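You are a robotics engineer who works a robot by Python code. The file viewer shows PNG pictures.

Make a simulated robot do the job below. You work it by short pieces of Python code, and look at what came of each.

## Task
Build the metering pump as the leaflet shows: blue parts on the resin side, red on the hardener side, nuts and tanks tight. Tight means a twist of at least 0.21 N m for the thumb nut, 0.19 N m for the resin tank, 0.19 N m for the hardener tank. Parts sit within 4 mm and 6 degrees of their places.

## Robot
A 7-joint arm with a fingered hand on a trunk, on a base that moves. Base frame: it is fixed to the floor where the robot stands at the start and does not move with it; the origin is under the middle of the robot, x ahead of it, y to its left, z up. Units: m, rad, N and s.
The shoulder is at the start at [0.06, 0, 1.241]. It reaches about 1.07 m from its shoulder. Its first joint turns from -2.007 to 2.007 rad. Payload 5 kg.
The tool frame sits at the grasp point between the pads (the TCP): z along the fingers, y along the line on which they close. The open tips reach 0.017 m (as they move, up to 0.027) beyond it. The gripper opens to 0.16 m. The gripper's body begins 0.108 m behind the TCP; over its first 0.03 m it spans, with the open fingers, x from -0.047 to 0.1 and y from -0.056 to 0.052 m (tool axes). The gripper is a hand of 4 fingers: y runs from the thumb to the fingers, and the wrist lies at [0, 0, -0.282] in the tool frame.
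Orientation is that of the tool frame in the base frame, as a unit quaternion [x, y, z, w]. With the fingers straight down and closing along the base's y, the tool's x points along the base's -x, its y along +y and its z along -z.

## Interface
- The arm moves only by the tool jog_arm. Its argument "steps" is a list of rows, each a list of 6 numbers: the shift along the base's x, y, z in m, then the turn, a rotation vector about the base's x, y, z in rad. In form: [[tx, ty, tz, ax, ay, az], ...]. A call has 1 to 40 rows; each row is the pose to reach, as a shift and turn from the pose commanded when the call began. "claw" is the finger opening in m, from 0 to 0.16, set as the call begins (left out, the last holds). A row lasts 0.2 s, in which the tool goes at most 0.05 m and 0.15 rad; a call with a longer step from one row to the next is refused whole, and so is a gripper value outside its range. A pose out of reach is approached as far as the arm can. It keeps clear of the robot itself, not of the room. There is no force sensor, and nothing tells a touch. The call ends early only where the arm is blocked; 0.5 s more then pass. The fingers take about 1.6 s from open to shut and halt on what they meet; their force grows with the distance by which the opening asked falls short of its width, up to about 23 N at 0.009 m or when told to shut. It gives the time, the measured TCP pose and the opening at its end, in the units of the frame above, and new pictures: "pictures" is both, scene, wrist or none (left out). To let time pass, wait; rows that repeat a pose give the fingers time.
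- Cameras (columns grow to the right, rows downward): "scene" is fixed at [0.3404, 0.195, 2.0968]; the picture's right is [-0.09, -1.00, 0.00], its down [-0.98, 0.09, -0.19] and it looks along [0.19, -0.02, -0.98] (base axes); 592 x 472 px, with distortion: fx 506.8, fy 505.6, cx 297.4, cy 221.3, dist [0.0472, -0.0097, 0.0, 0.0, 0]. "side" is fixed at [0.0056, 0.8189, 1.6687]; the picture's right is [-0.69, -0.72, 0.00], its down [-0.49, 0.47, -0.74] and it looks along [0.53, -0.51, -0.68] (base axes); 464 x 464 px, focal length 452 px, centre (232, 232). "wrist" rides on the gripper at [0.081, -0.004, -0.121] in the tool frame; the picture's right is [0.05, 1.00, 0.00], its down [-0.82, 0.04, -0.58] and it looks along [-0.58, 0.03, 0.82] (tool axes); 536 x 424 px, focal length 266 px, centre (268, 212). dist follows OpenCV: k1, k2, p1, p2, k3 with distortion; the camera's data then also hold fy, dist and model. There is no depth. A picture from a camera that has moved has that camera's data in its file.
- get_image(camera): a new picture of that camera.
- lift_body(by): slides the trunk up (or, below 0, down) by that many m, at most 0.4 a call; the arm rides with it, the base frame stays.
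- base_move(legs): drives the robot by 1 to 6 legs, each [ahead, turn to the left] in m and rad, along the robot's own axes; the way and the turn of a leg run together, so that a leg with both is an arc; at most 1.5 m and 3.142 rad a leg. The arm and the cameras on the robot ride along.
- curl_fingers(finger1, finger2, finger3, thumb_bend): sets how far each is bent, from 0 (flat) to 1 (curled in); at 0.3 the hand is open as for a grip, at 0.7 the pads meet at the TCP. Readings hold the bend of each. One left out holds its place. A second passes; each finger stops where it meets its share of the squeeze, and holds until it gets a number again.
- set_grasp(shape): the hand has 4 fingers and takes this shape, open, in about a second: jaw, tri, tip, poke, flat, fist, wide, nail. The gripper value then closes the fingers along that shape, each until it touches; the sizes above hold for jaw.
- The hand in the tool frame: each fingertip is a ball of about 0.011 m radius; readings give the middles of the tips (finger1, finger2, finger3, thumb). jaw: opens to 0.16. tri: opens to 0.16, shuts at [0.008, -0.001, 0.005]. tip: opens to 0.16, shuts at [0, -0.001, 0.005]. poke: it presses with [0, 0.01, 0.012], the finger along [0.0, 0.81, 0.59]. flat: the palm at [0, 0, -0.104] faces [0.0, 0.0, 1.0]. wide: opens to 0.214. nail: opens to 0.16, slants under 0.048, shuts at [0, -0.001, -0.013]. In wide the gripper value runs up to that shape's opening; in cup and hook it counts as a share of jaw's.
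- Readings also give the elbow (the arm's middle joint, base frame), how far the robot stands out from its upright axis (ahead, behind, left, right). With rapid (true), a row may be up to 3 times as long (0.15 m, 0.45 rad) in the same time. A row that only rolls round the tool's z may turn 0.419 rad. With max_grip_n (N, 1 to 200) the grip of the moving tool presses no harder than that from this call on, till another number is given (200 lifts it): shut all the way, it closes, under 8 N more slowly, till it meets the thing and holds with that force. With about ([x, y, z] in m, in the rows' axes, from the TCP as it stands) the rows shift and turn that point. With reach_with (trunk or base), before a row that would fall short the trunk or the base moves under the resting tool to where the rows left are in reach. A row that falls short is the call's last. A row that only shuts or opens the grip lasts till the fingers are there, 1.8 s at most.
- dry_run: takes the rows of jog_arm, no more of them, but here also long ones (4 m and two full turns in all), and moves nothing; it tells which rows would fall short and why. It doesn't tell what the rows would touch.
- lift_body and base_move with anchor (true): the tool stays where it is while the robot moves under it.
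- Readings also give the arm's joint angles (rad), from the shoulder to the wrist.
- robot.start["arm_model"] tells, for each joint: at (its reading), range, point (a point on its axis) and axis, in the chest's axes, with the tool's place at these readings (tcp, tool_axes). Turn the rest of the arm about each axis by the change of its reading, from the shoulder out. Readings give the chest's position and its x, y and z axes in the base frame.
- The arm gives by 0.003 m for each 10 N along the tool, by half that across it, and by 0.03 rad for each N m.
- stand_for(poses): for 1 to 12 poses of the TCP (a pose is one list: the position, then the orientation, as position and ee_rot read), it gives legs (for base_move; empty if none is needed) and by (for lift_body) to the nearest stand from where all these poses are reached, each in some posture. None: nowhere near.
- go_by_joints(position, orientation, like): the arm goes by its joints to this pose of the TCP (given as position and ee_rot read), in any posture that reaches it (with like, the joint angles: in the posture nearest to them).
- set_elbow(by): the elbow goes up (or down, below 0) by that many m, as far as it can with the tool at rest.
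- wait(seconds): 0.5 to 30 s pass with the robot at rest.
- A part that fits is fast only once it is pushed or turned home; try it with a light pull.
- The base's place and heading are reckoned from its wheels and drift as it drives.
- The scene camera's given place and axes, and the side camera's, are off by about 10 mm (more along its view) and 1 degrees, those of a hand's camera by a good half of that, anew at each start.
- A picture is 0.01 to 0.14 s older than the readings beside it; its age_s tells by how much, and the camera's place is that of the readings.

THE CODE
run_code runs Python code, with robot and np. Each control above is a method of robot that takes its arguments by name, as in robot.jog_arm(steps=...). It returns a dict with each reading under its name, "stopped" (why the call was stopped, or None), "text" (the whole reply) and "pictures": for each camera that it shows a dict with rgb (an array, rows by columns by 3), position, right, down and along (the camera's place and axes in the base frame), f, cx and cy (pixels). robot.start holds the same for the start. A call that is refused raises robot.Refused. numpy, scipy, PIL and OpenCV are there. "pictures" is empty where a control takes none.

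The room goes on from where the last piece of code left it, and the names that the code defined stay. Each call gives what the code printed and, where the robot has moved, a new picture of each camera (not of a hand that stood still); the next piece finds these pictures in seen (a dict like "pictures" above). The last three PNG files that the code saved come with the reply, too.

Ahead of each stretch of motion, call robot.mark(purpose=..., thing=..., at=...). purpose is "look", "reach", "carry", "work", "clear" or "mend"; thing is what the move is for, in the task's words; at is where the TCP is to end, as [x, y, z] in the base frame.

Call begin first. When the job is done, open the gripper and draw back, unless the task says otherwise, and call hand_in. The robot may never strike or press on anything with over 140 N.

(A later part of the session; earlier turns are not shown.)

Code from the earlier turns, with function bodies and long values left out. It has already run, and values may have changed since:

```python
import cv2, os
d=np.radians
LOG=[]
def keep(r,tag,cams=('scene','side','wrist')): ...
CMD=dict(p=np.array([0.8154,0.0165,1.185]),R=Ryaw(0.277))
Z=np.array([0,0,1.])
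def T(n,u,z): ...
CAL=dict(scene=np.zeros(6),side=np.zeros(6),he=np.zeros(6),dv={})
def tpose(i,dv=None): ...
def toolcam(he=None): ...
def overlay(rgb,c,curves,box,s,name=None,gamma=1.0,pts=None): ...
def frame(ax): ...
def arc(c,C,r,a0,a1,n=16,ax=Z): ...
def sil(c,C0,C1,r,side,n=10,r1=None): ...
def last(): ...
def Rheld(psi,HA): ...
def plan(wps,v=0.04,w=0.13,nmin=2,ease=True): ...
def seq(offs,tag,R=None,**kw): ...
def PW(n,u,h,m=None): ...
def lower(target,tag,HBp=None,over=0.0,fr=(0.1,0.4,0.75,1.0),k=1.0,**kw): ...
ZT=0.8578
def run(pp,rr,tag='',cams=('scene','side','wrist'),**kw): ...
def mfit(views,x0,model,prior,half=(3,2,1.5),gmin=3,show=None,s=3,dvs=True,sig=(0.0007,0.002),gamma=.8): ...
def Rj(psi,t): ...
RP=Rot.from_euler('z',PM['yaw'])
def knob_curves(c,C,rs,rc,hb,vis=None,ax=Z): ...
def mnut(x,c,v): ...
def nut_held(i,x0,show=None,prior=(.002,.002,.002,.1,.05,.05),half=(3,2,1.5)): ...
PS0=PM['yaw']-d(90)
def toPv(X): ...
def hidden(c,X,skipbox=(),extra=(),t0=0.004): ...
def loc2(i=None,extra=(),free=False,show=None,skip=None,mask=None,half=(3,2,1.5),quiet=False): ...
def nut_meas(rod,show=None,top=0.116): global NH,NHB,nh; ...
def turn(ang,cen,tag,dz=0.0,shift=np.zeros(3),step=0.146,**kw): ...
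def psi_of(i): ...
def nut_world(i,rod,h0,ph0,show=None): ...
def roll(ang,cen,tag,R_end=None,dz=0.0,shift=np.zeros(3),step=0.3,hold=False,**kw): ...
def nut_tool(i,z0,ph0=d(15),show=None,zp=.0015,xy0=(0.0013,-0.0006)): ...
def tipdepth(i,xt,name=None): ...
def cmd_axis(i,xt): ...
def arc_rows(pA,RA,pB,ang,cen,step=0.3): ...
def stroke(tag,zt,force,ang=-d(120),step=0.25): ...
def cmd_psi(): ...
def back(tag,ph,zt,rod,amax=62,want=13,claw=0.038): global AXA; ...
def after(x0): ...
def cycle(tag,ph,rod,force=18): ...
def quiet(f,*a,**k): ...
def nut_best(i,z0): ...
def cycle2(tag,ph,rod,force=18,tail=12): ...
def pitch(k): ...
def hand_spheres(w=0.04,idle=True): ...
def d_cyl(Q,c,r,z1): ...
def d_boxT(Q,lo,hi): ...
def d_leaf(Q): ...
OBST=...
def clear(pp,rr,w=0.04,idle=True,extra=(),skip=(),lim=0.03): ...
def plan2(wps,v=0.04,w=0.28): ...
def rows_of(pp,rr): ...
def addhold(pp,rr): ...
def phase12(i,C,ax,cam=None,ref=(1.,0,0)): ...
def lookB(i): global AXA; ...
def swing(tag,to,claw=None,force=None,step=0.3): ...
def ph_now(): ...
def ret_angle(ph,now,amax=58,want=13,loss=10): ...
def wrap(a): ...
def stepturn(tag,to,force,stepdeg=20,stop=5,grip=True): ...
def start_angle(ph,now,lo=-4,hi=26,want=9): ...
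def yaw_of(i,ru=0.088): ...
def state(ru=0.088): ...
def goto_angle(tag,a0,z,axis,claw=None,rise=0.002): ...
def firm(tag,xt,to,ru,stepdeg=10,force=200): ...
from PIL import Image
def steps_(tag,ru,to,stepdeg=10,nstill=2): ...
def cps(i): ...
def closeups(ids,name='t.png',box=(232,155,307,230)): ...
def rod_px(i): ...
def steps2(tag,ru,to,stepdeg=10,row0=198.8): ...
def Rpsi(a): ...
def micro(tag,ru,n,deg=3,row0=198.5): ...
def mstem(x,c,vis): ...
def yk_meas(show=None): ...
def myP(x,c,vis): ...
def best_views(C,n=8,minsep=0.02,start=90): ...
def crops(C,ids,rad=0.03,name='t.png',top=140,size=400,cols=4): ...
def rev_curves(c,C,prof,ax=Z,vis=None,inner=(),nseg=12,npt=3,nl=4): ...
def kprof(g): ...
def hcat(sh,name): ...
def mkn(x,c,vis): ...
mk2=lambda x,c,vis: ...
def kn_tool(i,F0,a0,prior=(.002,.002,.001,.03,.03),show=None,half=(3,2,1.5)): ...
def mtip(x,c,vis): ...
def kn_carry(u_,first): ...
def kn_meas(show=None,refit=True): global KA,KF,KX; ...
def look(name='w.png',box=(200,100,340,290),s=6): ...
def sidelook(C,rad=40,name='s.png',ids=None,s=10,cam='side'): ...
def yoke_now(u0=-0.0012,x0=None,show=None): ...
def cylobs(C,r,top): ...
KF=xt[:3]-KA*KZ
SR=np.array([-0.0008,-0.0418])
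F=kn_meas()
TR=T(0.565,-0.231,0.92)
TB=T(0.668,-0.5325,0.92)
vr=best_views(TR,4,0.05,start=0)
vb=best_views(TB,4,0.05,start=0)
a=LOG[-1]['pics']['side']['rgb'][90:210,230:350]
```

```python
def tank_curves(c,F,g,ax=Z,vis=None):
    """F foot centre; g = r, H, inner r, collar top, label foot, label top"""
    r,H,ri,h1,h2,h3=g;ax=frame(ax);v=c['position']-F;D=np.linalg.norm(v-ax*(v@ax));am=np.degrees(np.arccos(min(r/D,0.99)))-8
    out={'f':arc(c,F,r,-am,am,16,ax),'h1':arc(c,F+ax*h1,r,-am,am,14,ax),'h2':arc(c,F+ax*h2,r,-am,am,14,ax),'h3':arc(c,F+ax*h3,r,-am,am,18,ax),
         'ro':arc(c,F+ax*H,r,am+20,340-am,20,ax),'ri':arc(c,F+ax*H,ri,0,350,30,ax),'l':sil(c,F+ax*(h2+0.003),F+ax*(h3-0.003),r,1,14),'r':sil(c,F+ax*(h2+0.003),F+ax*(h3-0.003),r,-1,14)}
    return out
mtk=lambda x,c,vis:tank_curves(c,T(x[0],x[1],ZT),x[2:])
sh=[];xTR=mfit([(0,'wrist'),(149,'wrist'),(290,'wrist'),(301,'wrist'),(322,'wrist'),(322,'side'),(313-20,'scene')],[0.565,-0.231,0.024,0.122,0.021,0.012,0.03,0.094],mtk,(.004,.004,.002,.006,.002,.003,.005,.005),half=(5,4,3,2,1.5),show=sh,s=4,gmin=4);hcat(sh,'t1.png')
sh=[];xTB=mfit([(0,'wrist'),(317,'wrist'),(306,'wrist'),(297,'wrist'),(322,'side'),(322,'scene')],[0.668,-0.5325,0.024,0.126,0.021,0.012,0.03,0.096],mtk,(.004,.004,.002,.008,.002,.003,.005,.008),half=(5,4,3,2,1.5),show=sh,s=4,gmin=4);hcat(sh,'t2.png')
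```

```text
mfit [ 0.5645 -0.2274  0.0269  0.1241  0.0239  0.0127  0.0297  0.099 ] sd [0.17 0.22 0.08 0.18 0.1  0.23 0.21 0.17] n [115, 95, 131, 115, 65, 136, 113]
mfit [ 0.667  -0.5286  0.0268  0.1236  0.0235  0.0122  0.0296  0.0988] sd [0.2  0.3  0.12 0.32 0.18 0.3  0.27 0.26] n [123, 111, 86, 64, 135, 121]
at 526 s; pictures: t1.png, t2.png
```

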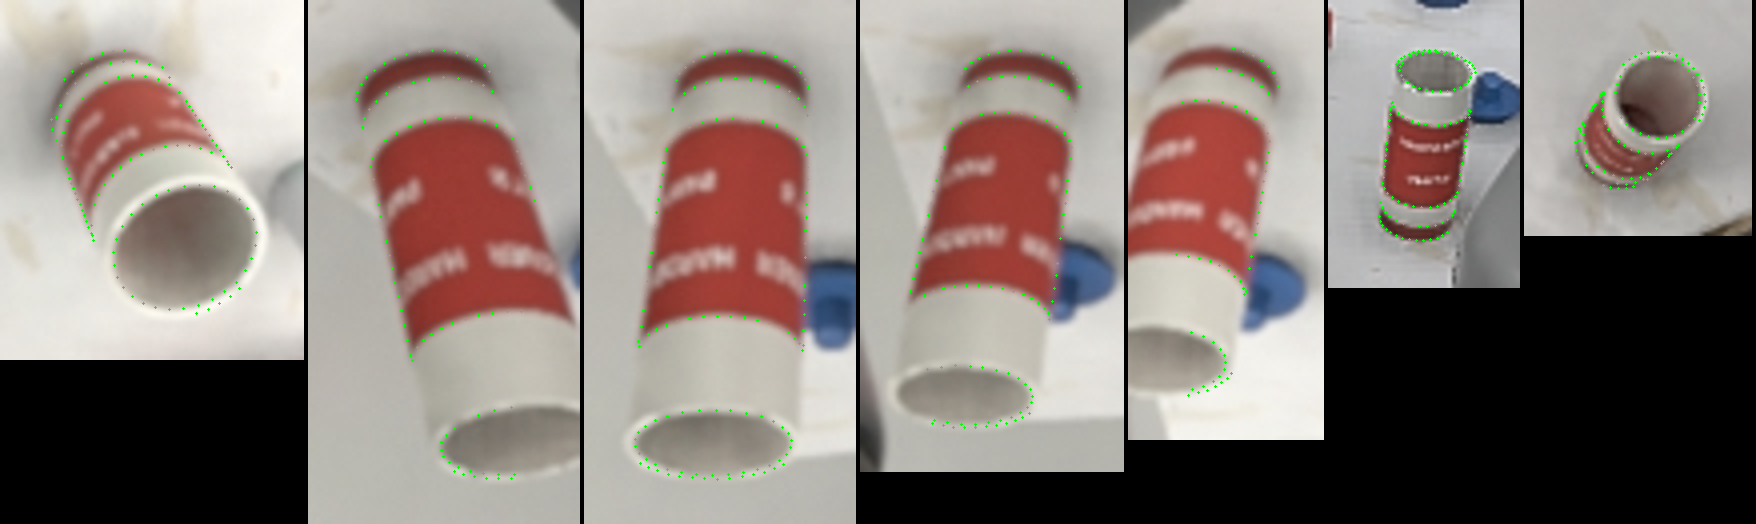

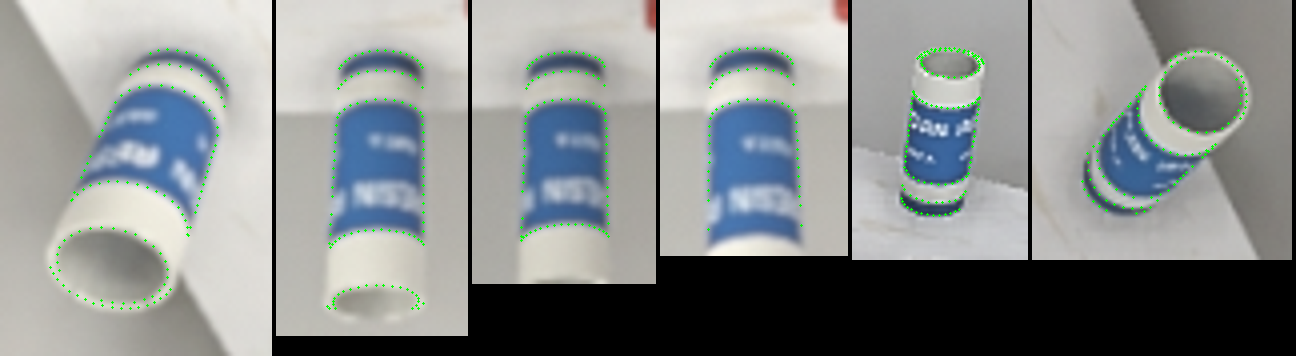

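```python
TG=[0.0268,0.124,0.0237,0.0125,0.0297,0.099]
def digit(x,y,thumb):
    if thumb:
        t=np.clip((-y-0.025)/0.068,-.3,1.1);ch=[(x,y,0.0058),(x,y-0.011+0.019*t,-0.016),(x,-0.0594-0.009*t,-0.05-0.004*t),(x,-0.04,-0.11)];rs=[.0125,.0128,.0165,.017];hw=[0,.0135,.016];nl=(x,y-0.002,0.0165)
    else:
        t=np.clip((y-0.02)/0.07,-.2,1.1);ch=[(x,y,0.0076),(x,y+0.018-0.022*t,-0.0105-0.007*t),(x,0.056+0.015*t,-0.049-0.006*t),(x,0.035,-0.11)];rs=[.0105,.0115,.013,.014];hw=[0,.0115,.0125];nl=(x,y+0.002,0.0165)
    ch=np.array(ch);S=[];Rr=[]
    for a in range(3):
        for s in np.linspace(0,1,6): S.append(ch[a]*(1-s)+ch[a+1]*s);Rr.append((rs[a]*(1-s)+rs[a+1]*s)*(1 if a==0 else 0.92))
    for a in (1,2):
        for th in np.linspace(0,2*np.pi,17)[:-1]:
            for sx in (-1,0,1): S.append(ch[a]+[sx*hw[a],rs[a]*np.cos(th),rs[a]*np.sin(th)]);Rr.append(0)
    for sx in (-0.004,0.004): S.append(np.array(nl)+[sx,0,0]);Rr.append(0.005)
    return S,Rr
def hand_cloud(y2,yt,y13,body=True):
    S=[];Rr=[]
    for x,y,th in ((0,y2,0),(0,yt,1),(0.03,y13,0),(-0.03,y13,0)):
        if y>0.085 and not th: a=[(x,0.125,-0.015),(x,0.095,0.006),(x,0.105,-0.033),(x,0.08,-0.058),(x,0.058,-0.088)];S+=[np.array(v) for v in a];Rr+=[0.015]*5;continue
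        a,b=digit(x,y,th);S+=a;Rr+=b
    if body: S+=[np.array((0,0,z)) for z in (-0.16,-0.2,-0.25,-0.29)]+[np.array((0.078,-0.004,-0.128)),np.array((0.055,0,-0.135))];Rr+=[0.058]*4+[0.028,0.03]
    return np.array(S),np.array(Rr)
# check the model on a picture
j=293;ft=np.array(LOG[j]['r']['fingertips']);S,Rr=hand_cloud(ft[1,1]-0.001,ft[3,1],ft[0,1]-0.001,False)
o=overlay(LOG[j]['pics']['wrist']['rgb'],toolcam(),[S[Rr==0]],(0,0,536,424),3,gamma=.8);Image.fromarray(np.array(o)).save('t.png')
def knobobs(u_):
    C=PW(0,u_,0)
    def f(Q):
        r=np.linalg.norm((Q-C)[:,:2],axis=1);h=Q[:,2]-C[2];pts=np.array([(0.0107,0.14),(0.0107,0.158),(0.0143,0.159),(0.0143,0.168),(0.0092,0.1735),(0,0.1735)],np.float32)
        poly=(np.vstack([pts,pts[::-1]*[-1,1]])*1000).astype(np.float32);return np.array([-cv2.pointPolygonTest(poly,(float(a*1000),float(b*1000)),True) for a,b in zip(r,h)])/1000
    return f
def sweep(uT,tilt,hc,cloud,other,angs):
    out=[]
    for a in angs:
        R_=Rj(PS0+d(a),tilt);p=PW(0.0898,uT,hc)-R_.apply([0.001,-0.001,0.0067]);Q=p+R_.apply(cloud[0])
        ds=[(knobobs(0.042)(Q)-cloud[1]).min(),(knobobs(-0.042)(Q)-cloud[1]).min(),(OBST['yoke'](Q-Z*0.001)-cloud[1]).min()]
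        if other: ds.append((cylobs(PW(0.0898,-uT,0),0.0268,PW(0,0,0.1245)[2])(Q)-cloud[1]).min())
        out.append('%d:%.0f'%(a,1000*min(ds)))
    print(' '.join(out))
shut=hand_cloud(0.0345,-0.0385,0.0175);opn=hand_cloud(0.043,-0.047,0.043)
for tilt in (0,5):
    print('tilt',tilt)
    for nm,cl,hc in (('shut',shut,0.116),('open',opn,0.116),('open+12',opn,0.128)):
        print(nm,'B first:',end=' ');sweep(0.0423,d(tilt),hc,cl,False,range(-180,181,20))
        print(nm,'R second:',end=' ');sweep(-0.0423,d(tilt),hc,cl,True,range(-180,181,20))
```

```text
tilt 0
shut B first: -180:3 -160:2 -140:-0 -120:17 -100:27 -80:40 -60:42 -40:25 -20:2 0:0 20:4 40:26 60:32 80:43 100:32 120:18 140:2 160:2 180:3
shut R second: -180:3 -160:2 -140:0 -120:9 -100:5 -80:6 -60:10 -40:24 -20:2 0:0 20:4 40:0 60:1 80:2 100:2 120:1 140:0 160:2 180:3
open B first: -180:2 -160:-2 -140:-0 -120:8 -100:24 -80:43 -60:42 -40:21 -20:2 0:-1 20:3 40:21 60:31 80:48 100:33 120:16 140:1 160:-2 180:2
open R second: -180:2 -160:-2 -140:0 -120:7 -100:-1 -80:-1 -60:8 -40:20 -20:1 0:-1 20:3 40:-1 60:-9 80:-2 100:-2 120:-10 140:-3 160:-2 180:2
open+12 B first: -180:5 -160:-0 -140:2 -120:9 -100:25 -80:44 -60:42 -40:23 -20:7 0:5 20:8 40:23 60:34 80:50 100:34 120:16 140:4 160:-0 180:5
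open+12 R second: -180:5 -160:-0 -140:2 -120:11 -100:1 -80:2 -60:12 -40:22 -20:7 0:5 20:8 40:0 60:-5 80:4 100:4 120:-5 140:-2 160:0 180:5
tilt 5
shut B first: -180:-2 -160:-4 -140:0 -120:16 -100:25 -80:41 -60:42 -40:27 -20:7 0:7 20:8 40:28 60:38 80:44 100:32 120:18 140:3 160:-4 180:-2
shut R second: -180:-2 -160:-4 -140:1 -120:12 -100:7 -80:8 -60:14 -40:26 -20:7 0:7 20:9 40:0 60:0 80:-0 100:-1 120:-1 140:0 160:-4 180:-2
open B first: -180:-4 -160:-8 -140:0 -120:7 -100:21 -80:44 -60:42 -40:23 -20:7 0:7 20:8 40:23 60:37 80:51 100:34 120:16 140:0 160:-9 180:-4
open R second: -180:-4 -160:-9 -140:0 -120:10 -100:0 -80:1 -60:11 -40:22 -20:6 0:7 20:8 40:-2 60:-11 80:-5 100:-5 120:-11 140:-4 160:-8 180:-4
open+12 B first: -180:0 -160:-4 -140:-0 -120:8 -100:23 -80:44 -60:42 -40:25 -20:13 0:10 20:14 40:26 60:39 80:52 100:34 120:16 140:1 160:-5 180:0
open+12 R second: -180:0 -160:-5 -140:0 -120:12 -100:3 -80:4 -60:13 -40:25 -20:13 0:10 20:14 40:-0 60:-6 80:2 100:1 120:-7 140:-2 160:-4 180:0
at 526 s; pictures: t.png
```

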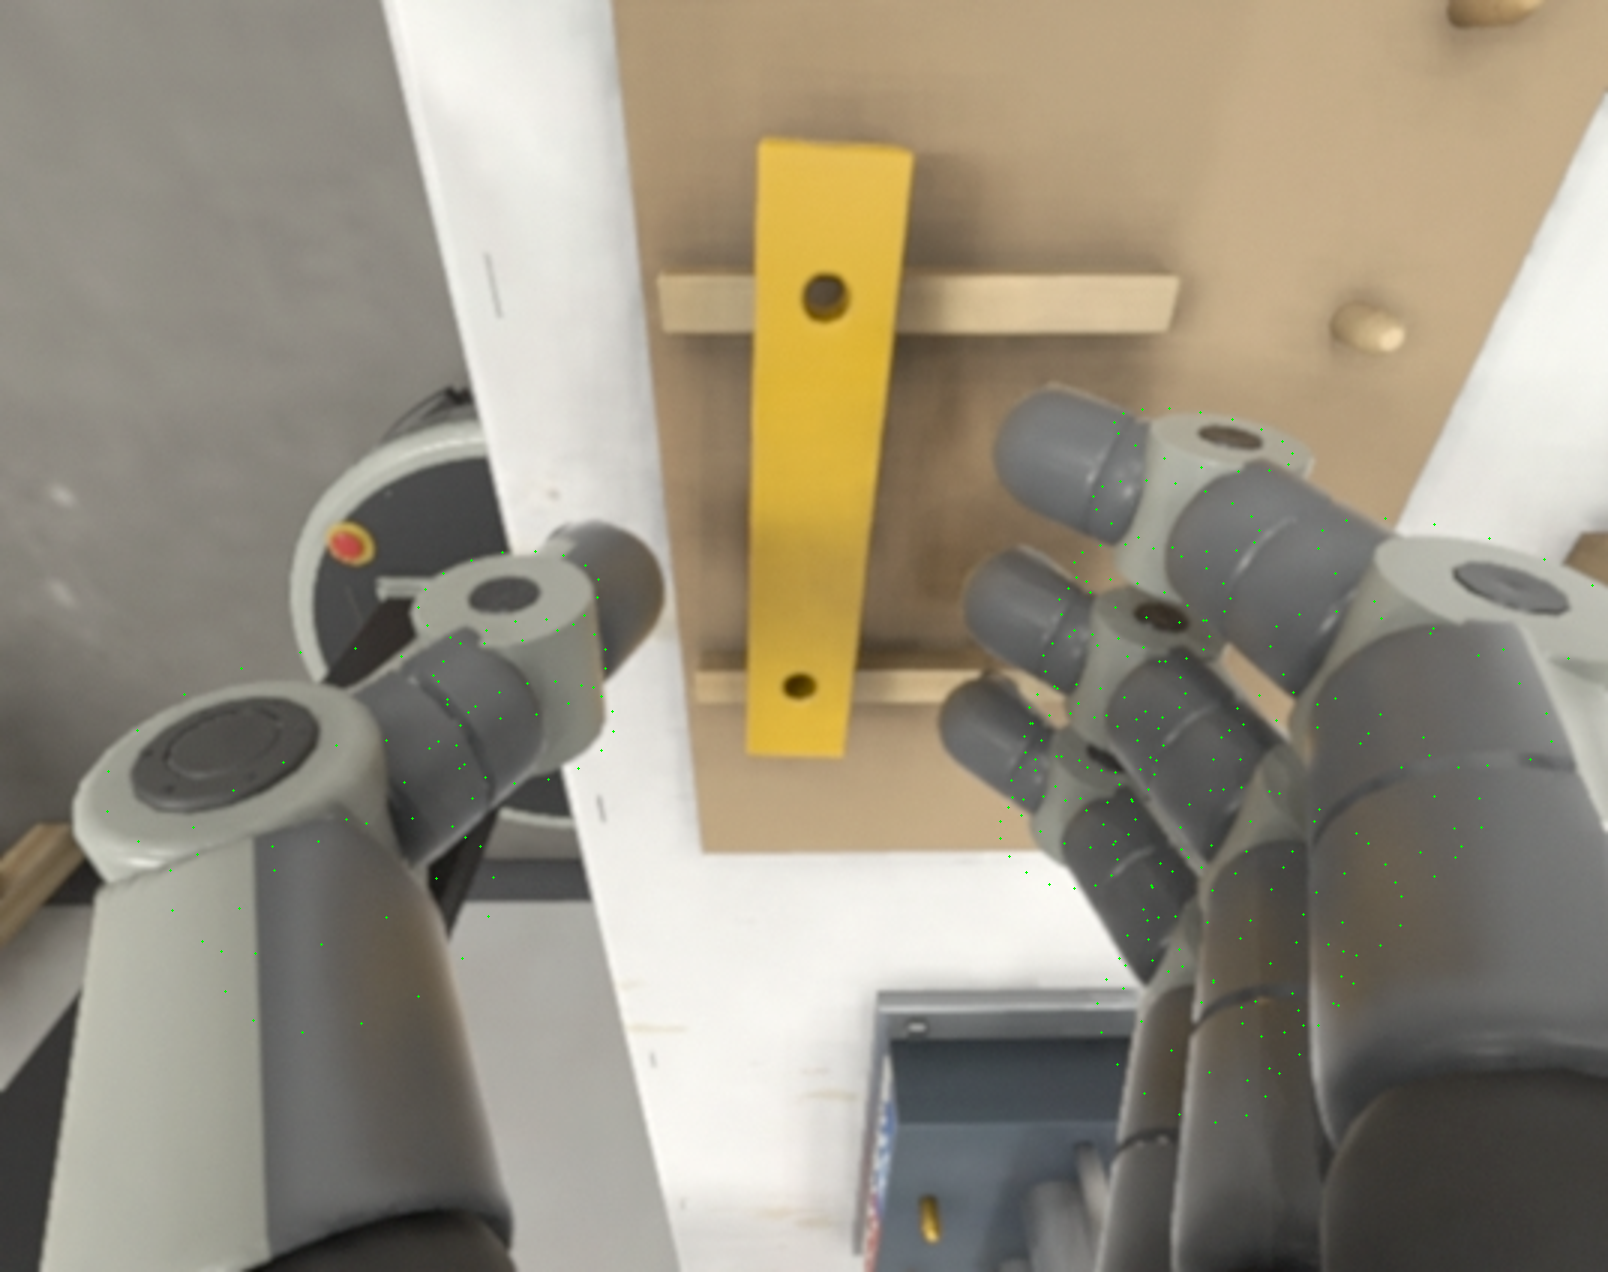

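```python
c=toolcam()
def onx(uv,x):
    r=c['along']+c['right']*(uv[0]-c['cx'])/c['f']+c['down']*(uv[1]-c['cy'])/c['f'];return c['position']+r*(x-c['position'][0])/r[0]
for j,hubs in ((293,dict(f1D=(410,146),f2D=(387.3,205.7),f1P=(503.3,196),tD=(168,198.3),tP=(75,251.5))),(296,dict(f1D=(366,141.5),f2D=(353.5,202),f1P=(455,186.5),tD=(199.5,198),tP=(107,243))),(91,dict(f1D=(389,143.3),f2D=(369.5,203.5),f1P=(480,191),tD=(186,198.5),tP=(91,246.5))),(292,dict(f1D=(492,156),tD=(100,193),tP=(74,251)))):
    ft=np.array(LOG[j]['r']['fingertips']);print(j,'tips y',ft[:,1])
    for k,uv in hubs.items():
        for hw in ((0.0115,) if k[0]=='f' else (0.0135,) if k=='tD' else (0.016,)):
            print('   ',k,(1000*onx(uv,hw+(0.03 if k[:2]=='f1' else 0))).round(1))
```

```text
293 tips y [ 0.0379  0.037   0.0366 -0.0409]
    f1D [ 41.5  53.8 -12.4]
    f2D [ 11.5  54.  -12. ]
    f1P [ 41.5  65.1 -50.3]
    tD [ 13.5 -48.1 -16.9]
    tP [ 16.  -66.4 -54.3]
296 tips y [ 0.0183  0.0197  0.0209 -0.0233]
    f1D [41.5 36.2 -9.7]
    f2D [ 11.5  38.1 -10. ]
    f1P [ 41.5  53.  -45.7]
    tD [ 13.5 -34.4 -15.5]
    tP [ 16.  -58.3 -49.8]
91 tips y [ 0.0281  0.0279  0.0273 -0.0306]
    f1D [ 41.5  45.7 -10.4]
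    f2D [ 11.5  45.7 -10.8]
    f1P [ 41.5  59.6 -47.9]
    tD [ 13.5 -40.3 -16.4]
    tP [ 16.  -62.6 -51.8]
292 tips y [ 0.0908  0.089   0.0906 -0.0901]
    f1D [ 41.5  84.1 -18.8]
    tD [ 13.5 -78.9 -15. ]
    tP [ 16.  -66.8 -54.1]
at 526 s; pictures: none, as the robot has not moved
```

```python
def digit(x,y,thumb):
    if thumb:
        a=-y;ch=[(x,y,0.0058),(x,-np.interp(a,[.013,.0233,.0306,.0409,.06,.09],[.026,.0344,.0403,.0481,.062,.0789]),-0.016),(x,-np.interp(a,[.013,.0233,.0306,.0409,.06,.09],[.052,.0583,.0626,.0664,.069,.0668]),-np.interp(a,[.013,.0233,.0409,.06,.09],[.047,.0498,.0543,.056,.054])),(x,-0.04,-0.11)];rs=[.0125,.0128,.0165,.017];hw=[0,.0135,.016];nl=(x,y-0.002,0.0165)
    else:
        ch=[(x,y,0.0076),(x,np.interp(y,[.011,.0183,.028,.0375,.06,.09],[.029,.0362,.0457,.054,.07,.084]),-np.interp(y,[.018,.0375,.09],[.0097,.0122,.019])),(x,np.interp(y,[.011,.0183,.028,.0379,.06,.09],[.048,.053,.0596,.0651,.072,.072]),-np.interp(y,[.018,.0379,.06],[.0457,.0503,.055])),(x,0.035,-0.11)];rs=[.0105,.0115,.013,.014];hw=[0,.0115,.0125];nl=(x,y+0.002,0.0165)
    ch=np.array(ch);S=[];Rr=[]
    for a in range(3):
        for s in np.linspace(0,1,6): S.append(ch[a]*(1-s)+ch[a+1]*s);Rr.append((rs[a]*(1-s)+rs[a+1]*s)*(1 if a==0 else 0.92))
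    for a in (1,2):
        for th in np.linspace(0,2*np.pi,17)[:-1]:
            for sx in (-1,0,1): S.append(ch[a]+[sx*hw[a],rs[a]*np.cos(th),rs[a]*np.sin(th)]);Rr.append(0)
    for sx in (-0.004,0.004): S.append(np.array(nl)+[sx,0,0]);Rr.append(0.005)
    return S,Rr
S,Rr=hand_cloud(ft[1,1]*0+0.037,-0.0409,0.0375,False)
o=overlay(LOG[293]['pics']['wrist']['rgb'],toolcam(),[S[Rr==0]],(0,0,536,424),2,gamma=.8);Image.fromarray(np.array(o)).save('t.png')
shut=hand_cloud(0.0345,-0.0385,0.0175);opn=hand_cloud(0.042,-0.046,0.042);tipc=hand_cloud(0.0345,-0.0385,0.095);tipo=hand_cloud(0.042,-0.046,0.125)
for tilt,hc in ((5,0.1155),(8,0.1135),(11,0.112)):
    print('tilt',tilt)
    for nm,cl,dz in (('shut',shut,0),('open+8',opn,0.008),('tip',tipc,0)):
        print(nm,'B first:',end=' ');sweep(0.0423,d(tilt),hc+dz,cl,False,range(-140,141,20))
        print(nm,'R second:',end=' ');sweep(-0.0423,d(tilt),hc+dz,cl,True,range(-140,141,20))
```

```text
tilt 5
shut B first: -140:-0 -120:15 -100:27 -80:41 -60:42 -40:26 -20:5 0:5 20:6 40:27 60:35 80:44 100:32 120:18 140:2
shut R second: -140:0 -120:12 -100:7 -80:7 -60:13 -40:26 -20:5 0:5 20:7 40:0 60:0 80:-3 100:-4 120:-0 140:0
open+8 B first: -140:-0 -120:5 -100:20 -80:44 -60:42 -40:24 -20:11 0:7 20:11 40:24 60:37 80:51 100:35 120:16 140:0
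open+8 R second: -140:0 -120:11 -100:2 -80:3 -60:13 -40:23 -20:10 0:7 20:12 40:-1 60:-9 80:-2 100:-2 120:-9 140:-3
tip B first: -140:-14 -120:-16 -100:14 -80:45 -60:42 -40:26 -20:5 0:5 20:6 40:27 60:35 80:50 100:49 120:35 140:5
tip R second: -140:4 -120:12 -100:7 -80:7 -60:13 -40:26 -20:5 0:5 20:7 40:13 60:-15 80:-15 100:-15 120:-15 140:-14
tilt 8
shut B first: -140:-0 -120:11 -100:25 -80:41 -60:42 -40:27 -20:8 0:8 20:9 40:28 60:38 80:44 100:32 120:16 140:2
shut R second: -140:0 -120:13 -100:8 -80:8 -60:14 -40:27 -20:8 0:8 20:9 40:0 60:-1 80:-5 100:-6 120:-2 140:-1
open+8 B first: -140:-1 -120:5 -100:18 -80:44 -60:42 -40:25 -20:13 0:10 20:14 40:26 60:38 80:53 100:35 120:16 140:-0
open+8 R second: -140:-1 -120:11 -100:3 -80:3 -60:13 -40:25 -20:13 0:10 20:14 40:-2 60:-11 80:-6 100:-6 120:-11 140:-4
tip B first: -140:-12 -120:-15 -100:13 -80:46 -60:42 -40:27 -20:8 0:8 20:9 40:28 60:38 80:50 100:46 120:35 140:6
tip R second: -140:5 -120:13 -100:8 -80:8 -60:14 -40:27 -20:8 0:8 20:9 40:12 60:-15 80:-15 100:-15 120:-15 140:-14
tilt 11
shut B first: -140:-0 -120:6 -100:23 -80:41 -60:42 -40:27 -20:11 0:12 20:12 40:29 60:41 80:45 100:32 120:15 140:2
shut R second: -140:0 -120:13 -100:8 -80:9 -60:15 -40:27 -20:11 0:12 20:12 40:0 60:-4 80:-7 100:-8 120:-5 140:-2
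open+8 B first: -140:-4 -120:5 -100:17 -80:45 -60:42 -40:26 -20:16 0:13 20:17 40:27 60:39 80:53 100:36 120:16 140:-3
open+8 R second: -140:-4 -120:12 -100:3 -80:4 -60:13 -40:26 -20:16 0:13 20:15 40:-2 60:-11 80:-8 100:-9 120:-11 140:-4
tip B first: -140:-11 -120:-15 -100:13 -80:47 -60:42 -40:27 -20:11 0:12 20:12 40:29 60:41 80:50 100:43 120:34 140:8
tip R second: -140:6 -120:14 -100:8 -80:9 -60:15 -40:27 -20:11 0:12 20:12 40:12 60:-15 80:-15 100:-15 120:-15 140:-13
at 526 s; pictures: t.png
```

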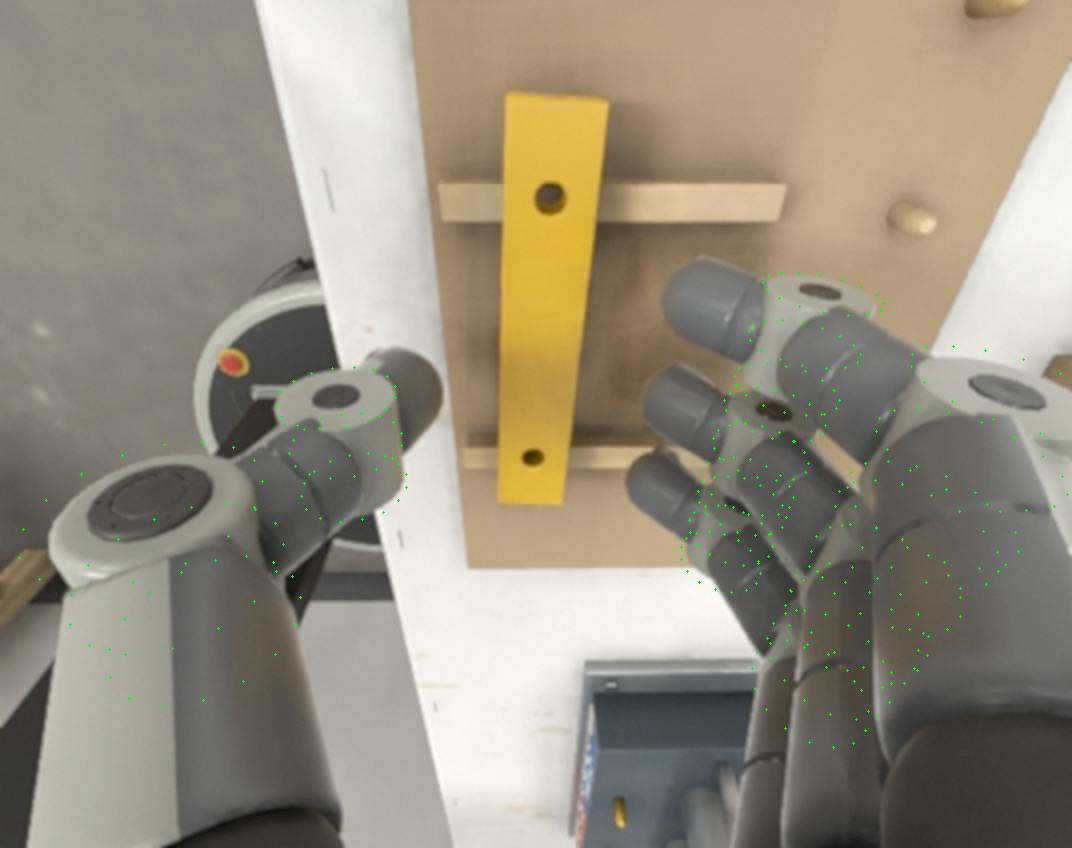

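```python
mst=lambda x,c,vis:rev_curves(c,PW(x[0],x[1],0),[(0,x[2]),(x[3]-0.0012,x[2]),(x[3],x[2]-0.001)],Z,vis)
for j in (250,254,258,263,264,269,272,276,286): 
    if j not in CAL['dv']: quiet(loc2,j)
sh=[];xSB=mfit([(j,'wrist') for j in (250,249,258,301,300,306,309,317,264,274)],[0.0898,0.0423,0.009,0.011],mst,(.002,.002,.001,.002),half=(3,2,1.5),show=sh,s=7,sig=(0.0003,0.001));hcat(sh[:7],'t1.png')
sh=[];xSR=mfit([(j,'wrist') for j in (250,269,268,286,290,301,306,317,322,251)],[0.0898,-0.0423,0.009,0.011],mst,(.002,.002,.001,.002),half=(3,2,1.5),show=sh,s=7,sig=(0.0003,0.001));hcat(sh[:7],'t2.png')
```

```text
mfit [0.0896 0.0416 0.0074 0.0135] sd [0.14 0.12 0.04 0.27] n [42, 50, 49, 33, 36, 33, 34, 37, 37, 41]
mfit [ 0.0897 -0.0421  0.0075  0.0138] sd [0.15 0.14 0.05 0.28] n [57, 36, 36, 39, 36, 53, 19, 36, 36, 48]
at 526 s; pictures: none, as the robot has not moved
```

```python
hcat(sh[:5],'t3.png')
TT=d(6.5);HC=0.1145;JC=np.array([0.001,-0.0015,0.0067])
FB=T(xTB[0],xTB[1],ZT);FR=T(xTR[0],xTR[1],ZT)
OBST['tankB']=cylobs(FB,0.0268,ZT+0.124);OBST['tankR']=cylobs(FR,0.0268,ZT+0.124)
def clear2(pp,rr,cloud,extra=(),skip=(),lim=0.03):
    S,r=cloud
    if len(extra): S=np.vstack([S,[e[0] for e in extra]]);r=np.r_[r,[e[1] for e in extra]]
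    out={}
    for j in range(len(pp)):
        Q=pp[j]+rr[j].apply(S)
        for k,f in OBST.items():
            if k in skip: continue
            dd=f(Q)-r;m=dd.argmin()
            if dd[m]<out.get(k,(lim,))[0]: out[k]=(dd[m],j,S[m].round(3).tolist())
    for k,v in out.items(): print('  clearance %s %.0f mm at row %d/%d'%(k,1000*v[0],v[1],len(pp)),v[2])
jawc=lambda w:hand_cloud(0.0092+w/2,-0.0125-w/2,0.0092+w/2)
RB_=Rj(PS0+d(25),TT);gT=FB+Z*HC-RB_.apply(JC);hv=gT+Z*0.036
p0=CMD['p'].copy()
wps=[(p0+Z*0.012+RP.apply([0,-0.03,0]),None),(PW(0.015,-0.2,0.185),Rj(PS0+d(8),d(1))),(hv+Z*0.045+RP.apply([0.01,0.1,0]),Rj(PS0+d(22),TT)),(hv,RB_)]
pp,rr=plan(wps,0.046,0.13);clear2(pp,rr,jawc(0.08));print(robot.dry_run(steps=rows_of(pp,rr))['text'])
```

```text
clearance knR 25 mm at row 0/16 [0.03, 0.049, 0.008]
  clearance tankB 20 mm at row 15/16 [0.0, 0.049, 0.008]
every row is in reach
fingertips at the last pose, as now bent (base frame): [[0.842, -0.232, 0.998], [0.807, -0.304, 1.006], [0.882, -0.276, 0.999], [0.774, -0.334, 1.014]]
at 526 s; pictures: scene, wrist, side, t3.png
```

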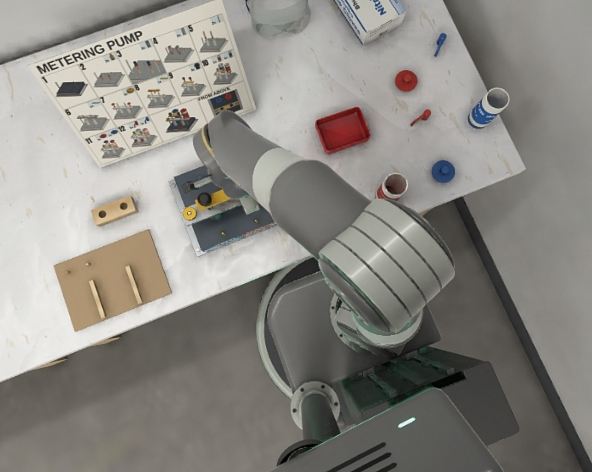

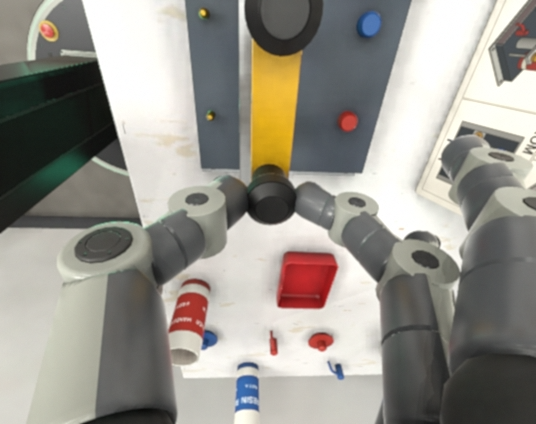

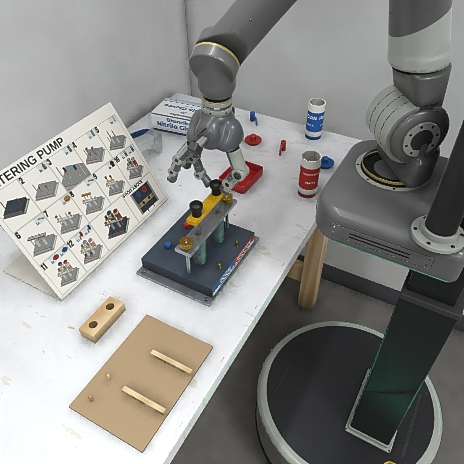

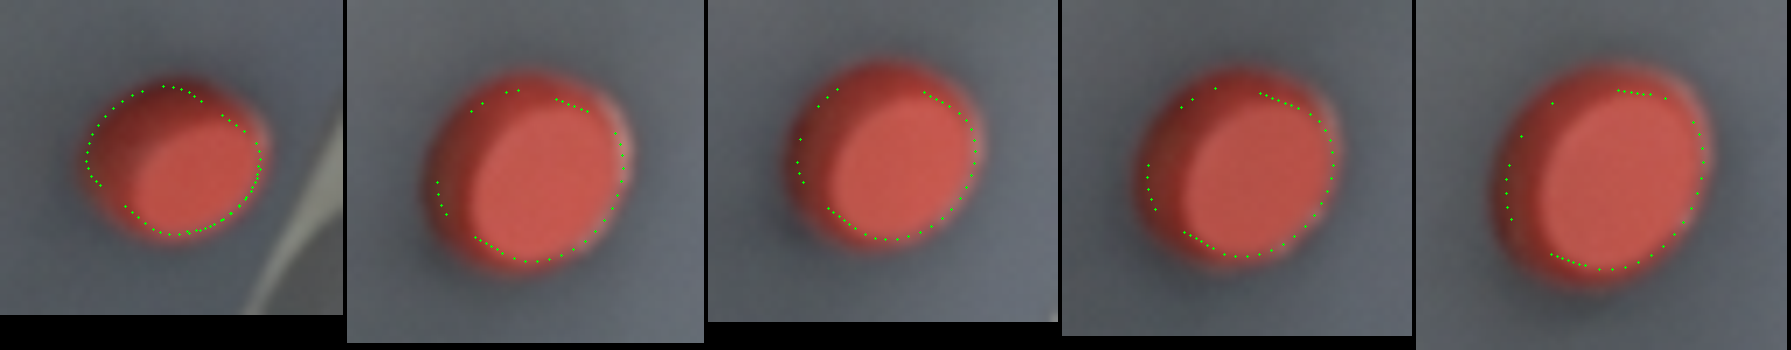

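```python
robot.mark(purpose='reach',thing='blue resin tank',at=[float(v) for v in gT])
r=robot.set_grasp(shape='jaw');e=keep(r,'jaw');e['cp']=CMD['p'].copy();e['cR']=CMD['R']
run(pp,rr,'tankB hover',claw=0.078)
mt2=lambda x,c,vis:tank_curves(c,T(x[0],x[1],ZT+x[2]),TG)
sh=[];xq=mfit([(last(),'wrist')],[xTB[0],xTB[1],0],mt2,(.003,.003,.001),half=(6,4,3,2,1.5),show=sh,s=4,dvs=False);hcat(sh,'t.png')
sidelook(PW(0,0,0.14),ids=[300,last()],s=8)
```

```text
# 323 jaw pos [0.6149 0.2823 1.065 ] w 0.1598 stopped None
# 324 tankB hover pos [ 0.7937 -0.3179  1.0124] w 0.0776 stopped None
   dev mm [ 1.7 -1.2 -2.4] rot [ 0.0048  0.002  -0.0029] q [0.527, 0.757, -0.538, 1.576, 0.019, 1.094, -1.885] t 530.9
mfit [ 0.6654 -0.5285  0.0015] sd [0.08 0.12 0.26] n [117]
at 531 s; pictures: scene, wrist, side, t.png, s.png
```

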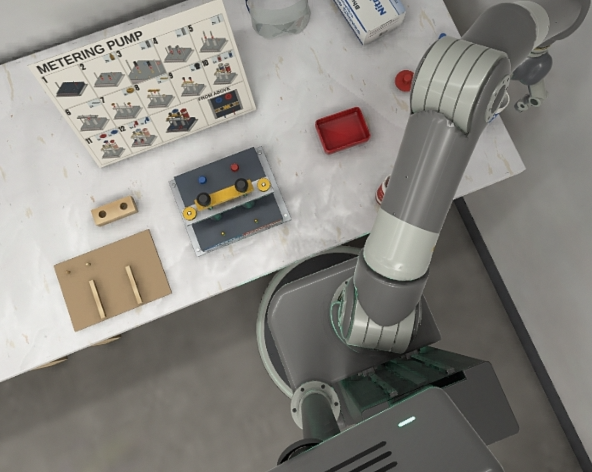

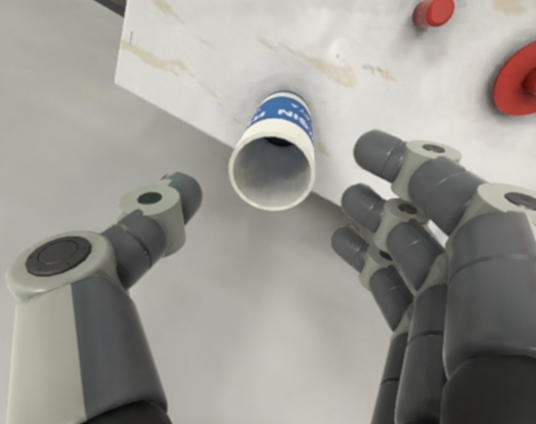

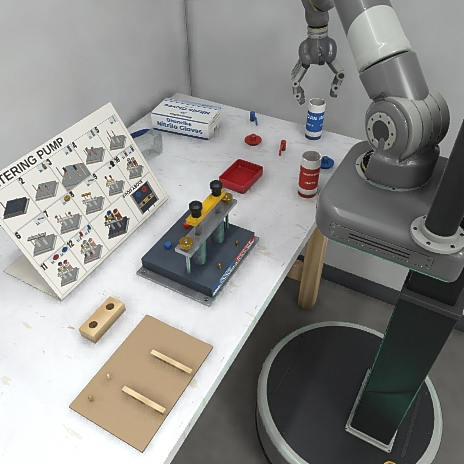

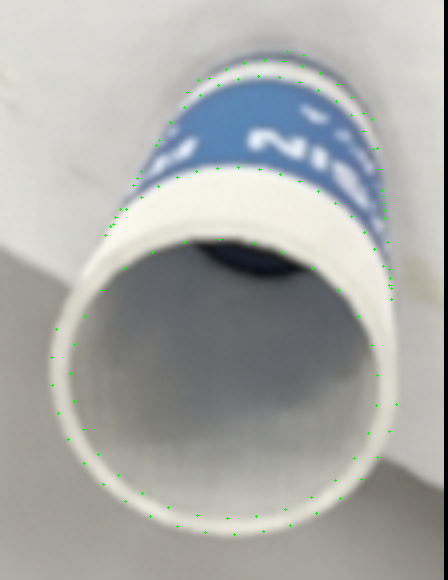

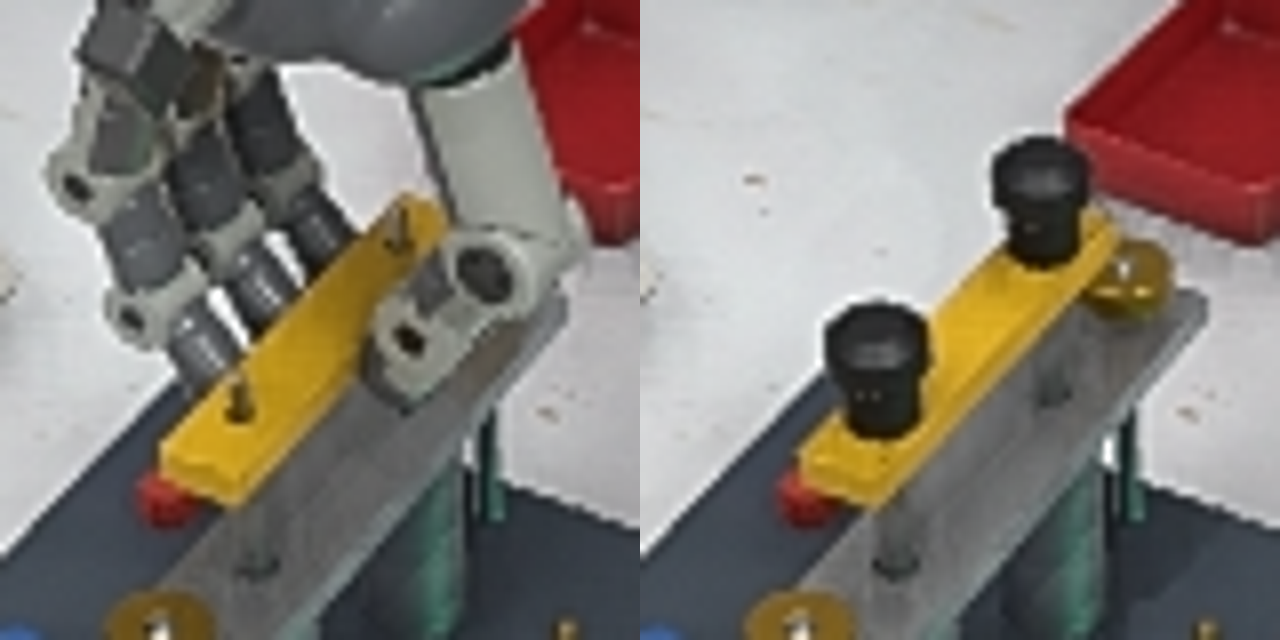

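```python
def tk_tool(i,C0,a0,prior=(.002,.002,.001,.02,.02),show=None,half=(3,2,1.5),keys=None):
    """C0: point of the axis at grip height, tool frame"""
    def m(x,c,vis):
        a=frame([x[3],x[4],-1]);cv=tank_curves(c,x[:3]-a*HC,TG,a)
        return cv if keys is None else {k:cv[k] for k in keys}
    return mfit([(i,'tool')],np.r_[C0,a0],m,prior,half=half,gmin=3,dvs=False,show=show,s=4)
def a2(R): a=R.inv().apply(Z);return a[:2]/-a[2]
gC=T(xq[0],xq[1],ZT+0.0012+HC)
lower(gC,'tankB straddle',JC,fr=(0.2,0.55,0.85,1.0))
p,R=tpose(last());sh=[];xt=tk_tool(last(),R.inv().apply(gC-p),a2(R),prior=(.003,.003,.002,.004,.004),show=sh,half=(5,3,2,1.5));print(xt[:3]-JC,a2(R),LOG[-1]['r']['fingertips']);hcat(sh,'t.png')
```

```text
# 325 tankB straddle pos [ 0.7899 -0.3174  0.9803] w 0.0776 stopped None
   dev mm [-0.2 -0.8 -0.9] rot [ 0.0048  0.002  -0.0029] q [0.527, 0.805, -0.534, 1.597, 0.079, 1.021, -1.883] t 532.1
mfit [ 0.0017 -0.0018  0.0067  0.01   -0.1133] sd [0.11 0.07 0.2  1.19 1.62] n [120]
[ 0.0007 -0.0003  0.    ] [ 0.0041 -0.1122] [[0.0299, 0.0502, 0.0061], [-0.0003, 0.0481, 0.0058], [-0.0297, 0.0489, 0.0059], [0.0004, -0.0511, 0.0042]]
at 532 s; pictures: scene, wrist, side, t.png
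```

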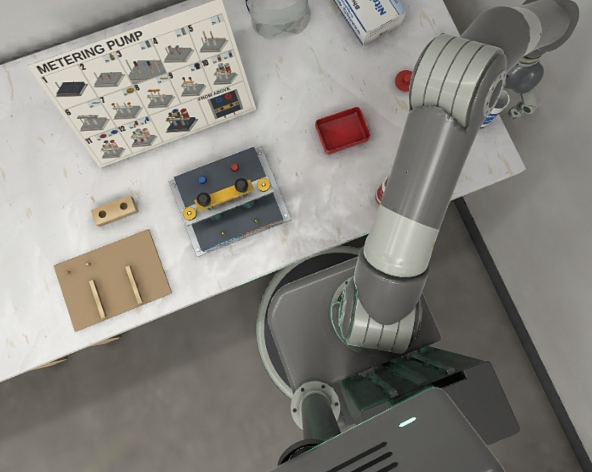

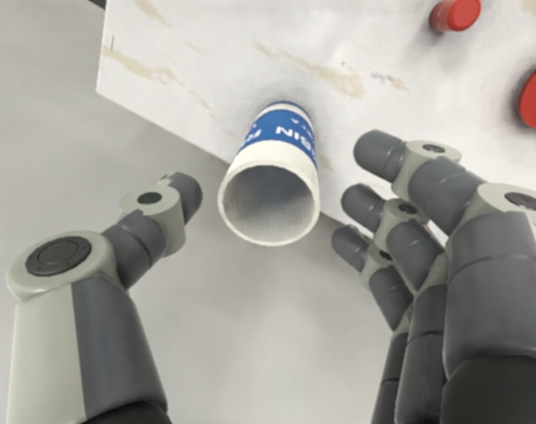

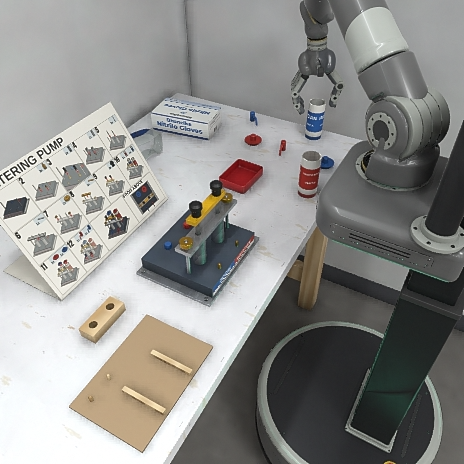

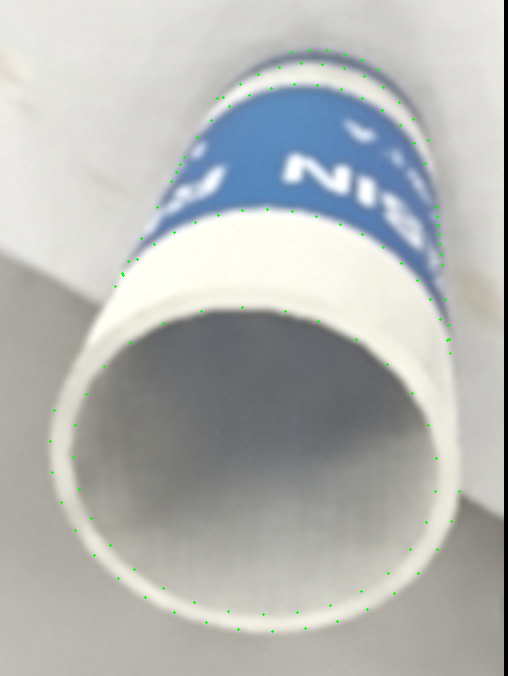

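```python
TBIAS=np.array([xt[3]-a2(R)[0],0.0]);print(TBIAS)
o=R.apply([0.0006,0,0])*[1,1,0]-Z*0.0003
seq([o]*7,'tankB grip',claw=0.0,max_grip_n=6)
sh=[];xt=tk_tool(last(),xt[:3],xt[3:],prior=(.003,.003,.002,.03,.03),show=sh,half=(5,3,2,1.5));print(xt[:3]-JC,a2(tpose(last())[1]),LOG[-1]['r']['fingertips']);hcat(sh,'t.png')
```

```text
[0.0059 0.    ]
# 326 tankB grip pos [ 0.7905 -0.3155  0.9812] w 0.0368 stopped None
   dev mm [0.8 0.7 0.3] rot [ 0.0059 -0.0005 -0.001 ] q [0.525, 0.801, -0.534, 1.602, 0.08, 1.016, -1.883] t 535.0
mfit [ 0.0013 -0.0026  0.0066  0.009  -0.1127] sd [0.16 0.11 0.31 1.41 2.16] n [75]
[ 0.0003 -0.0011 -0.0001] [ 0.0035 -0.1109] [[0.0302, 0.0198, 0.0061], [0.0002, 0.0349, 0.007], [-0.0299, 0.0139, 0.0072], [-0.0001, -0.0396, 0.0052]]
at 535 s; pictures: scene, wrist, side, t.png
```

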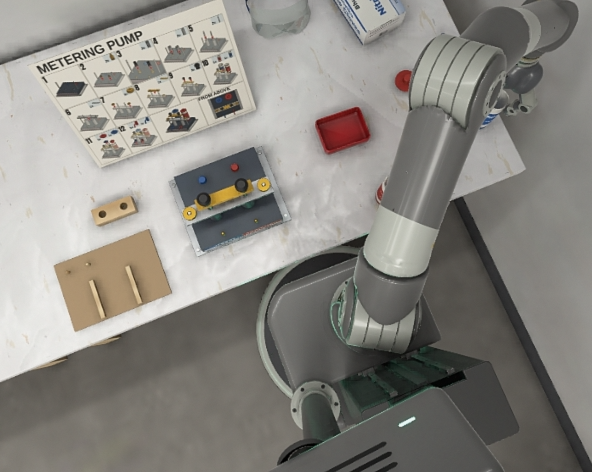

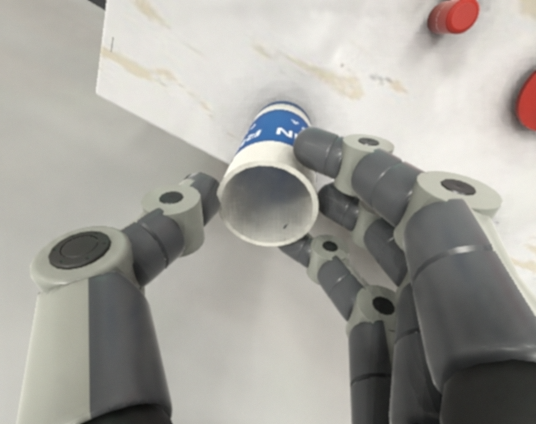

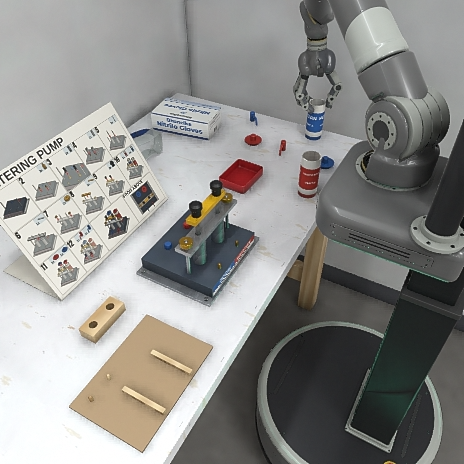

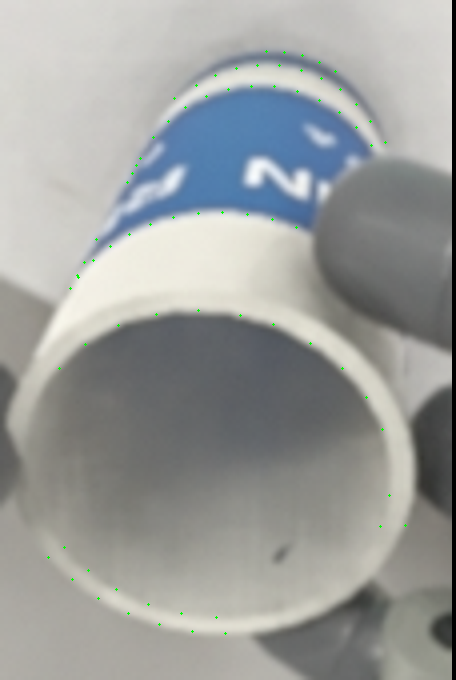

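```python
SBp=np.array([0.0897,0.0419]);SRp=np.array([0.0897,-0.0421])
robot.mark(purpose='carry',thing='blue resin tank: onto the blue stud',at=[float(v) for v in PW(*SBp,0.13)])
seq([Z*0.003,Z*0.01,Z*0.02,Z*0.03],'tankB lift',max_grip_n=9)
sh=[];xt=tk_tool(last(),xt[:3],xt[3:],prior=(.003,.003,.002,.03,.03),show=sh,half=(5,3,2,1.5));print(xt[:3]-JC,a2(tpose(last())[1]),LOG[-1]['r']['fingertips']);hcat(sh,'t.png')
def tk_set(x):
    global TX,TA,TF
    TX=x.copy();TA=frame([x[3]-TBIAS[0],x[4],-1]);TF=x[:3]-TA*HC
tk_set(xt)
def tk_extra(): return [(TF+TA*z,0.0268) for z in (0.02,0.05,0.08)]+[(TF+0.0268*np.array([np.cos(t),np.sin(t),0]),0.001) for t in np.linspace(0,6.28,12)]
OBST.pop('tankB');OBST['stB']=cylobs(PW(*SBp,0),0.009,PW(0,0,0.0135)[2]);OBST['stR']=cylobs(PW(*SRp,0),0.009,PW(0,0,0.0135)[2])
RS=Rheld(PS0+d(113),TA);pH=PW(*SBp,0.0235)-RS.apply(TF);p0=CMD['p'].copy()
at=lambda F,a:(F-Rheld(PS0+d(a),TA).apply(TF),Rheld(PS0+d(a),TA))
wps=[at(T(0.69,-0.44,0.935),35),at(T(0.745,-0.2,0.955),65),at(PW(0.10,-0.09,0.06),98),at(PW(0.093,0.025,0.04),112),(pH,RS)]
pp,rr=plan(wps,0.044,0.13);clear2(pp,rr,shut,tk_extra());print(len(pp),robot.dry_run(steps=rows_of(pp,rr))['text'])
```

```text
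# 327 tankB lift pos [ 0.791  -0.3154  1.0091] w 0.0356 stopped None
   dev mm [ 1.3  0.8 -1.8] rot [ 0.004   0.0002 -0.0028] q [0.517, 0.756, -0.548, 1.595, 0.035, 1.075, -1.888] t 536.3
mfit [ 0.0018 -0.0019  0.0063  0.0106 -0.0839] sd [0.18 0.13 0.35 1.47 2.39] n [76]
[ 0.0008 -0.0004 -0.0004] [ 0.0024 -0.1119] [[0.0299, 0.0184, 0.0061], [0.0006, 0.0332, 0.0059], [-0.0308, 0.0129, 0.007], [-0.0001, -0.0383, 0.0038]]
  clearance knB 26 mm at row 16/19 [0.041, 0.047, -0.01]
  clearance stB 3 mm at row 18/19 [0.001, 0.006, 0.1]
  clearance block 16 mm at row 18/19 [0.001, 0.006, 0.1]
  clearance yoke 24 mm at row 18/19 [0.041, 0.044, -0.002]
19 every row is in reach
fingertips at the last pose, as now bent (base frame): [[0.642, 0.387, 1.033], [0.655, 0.418, 1.031], [0.691, 0.422, 1.032], [0.701, 0.364, 1.039]]
at 536 s; pictures: scene, wrist, side, t.png
```

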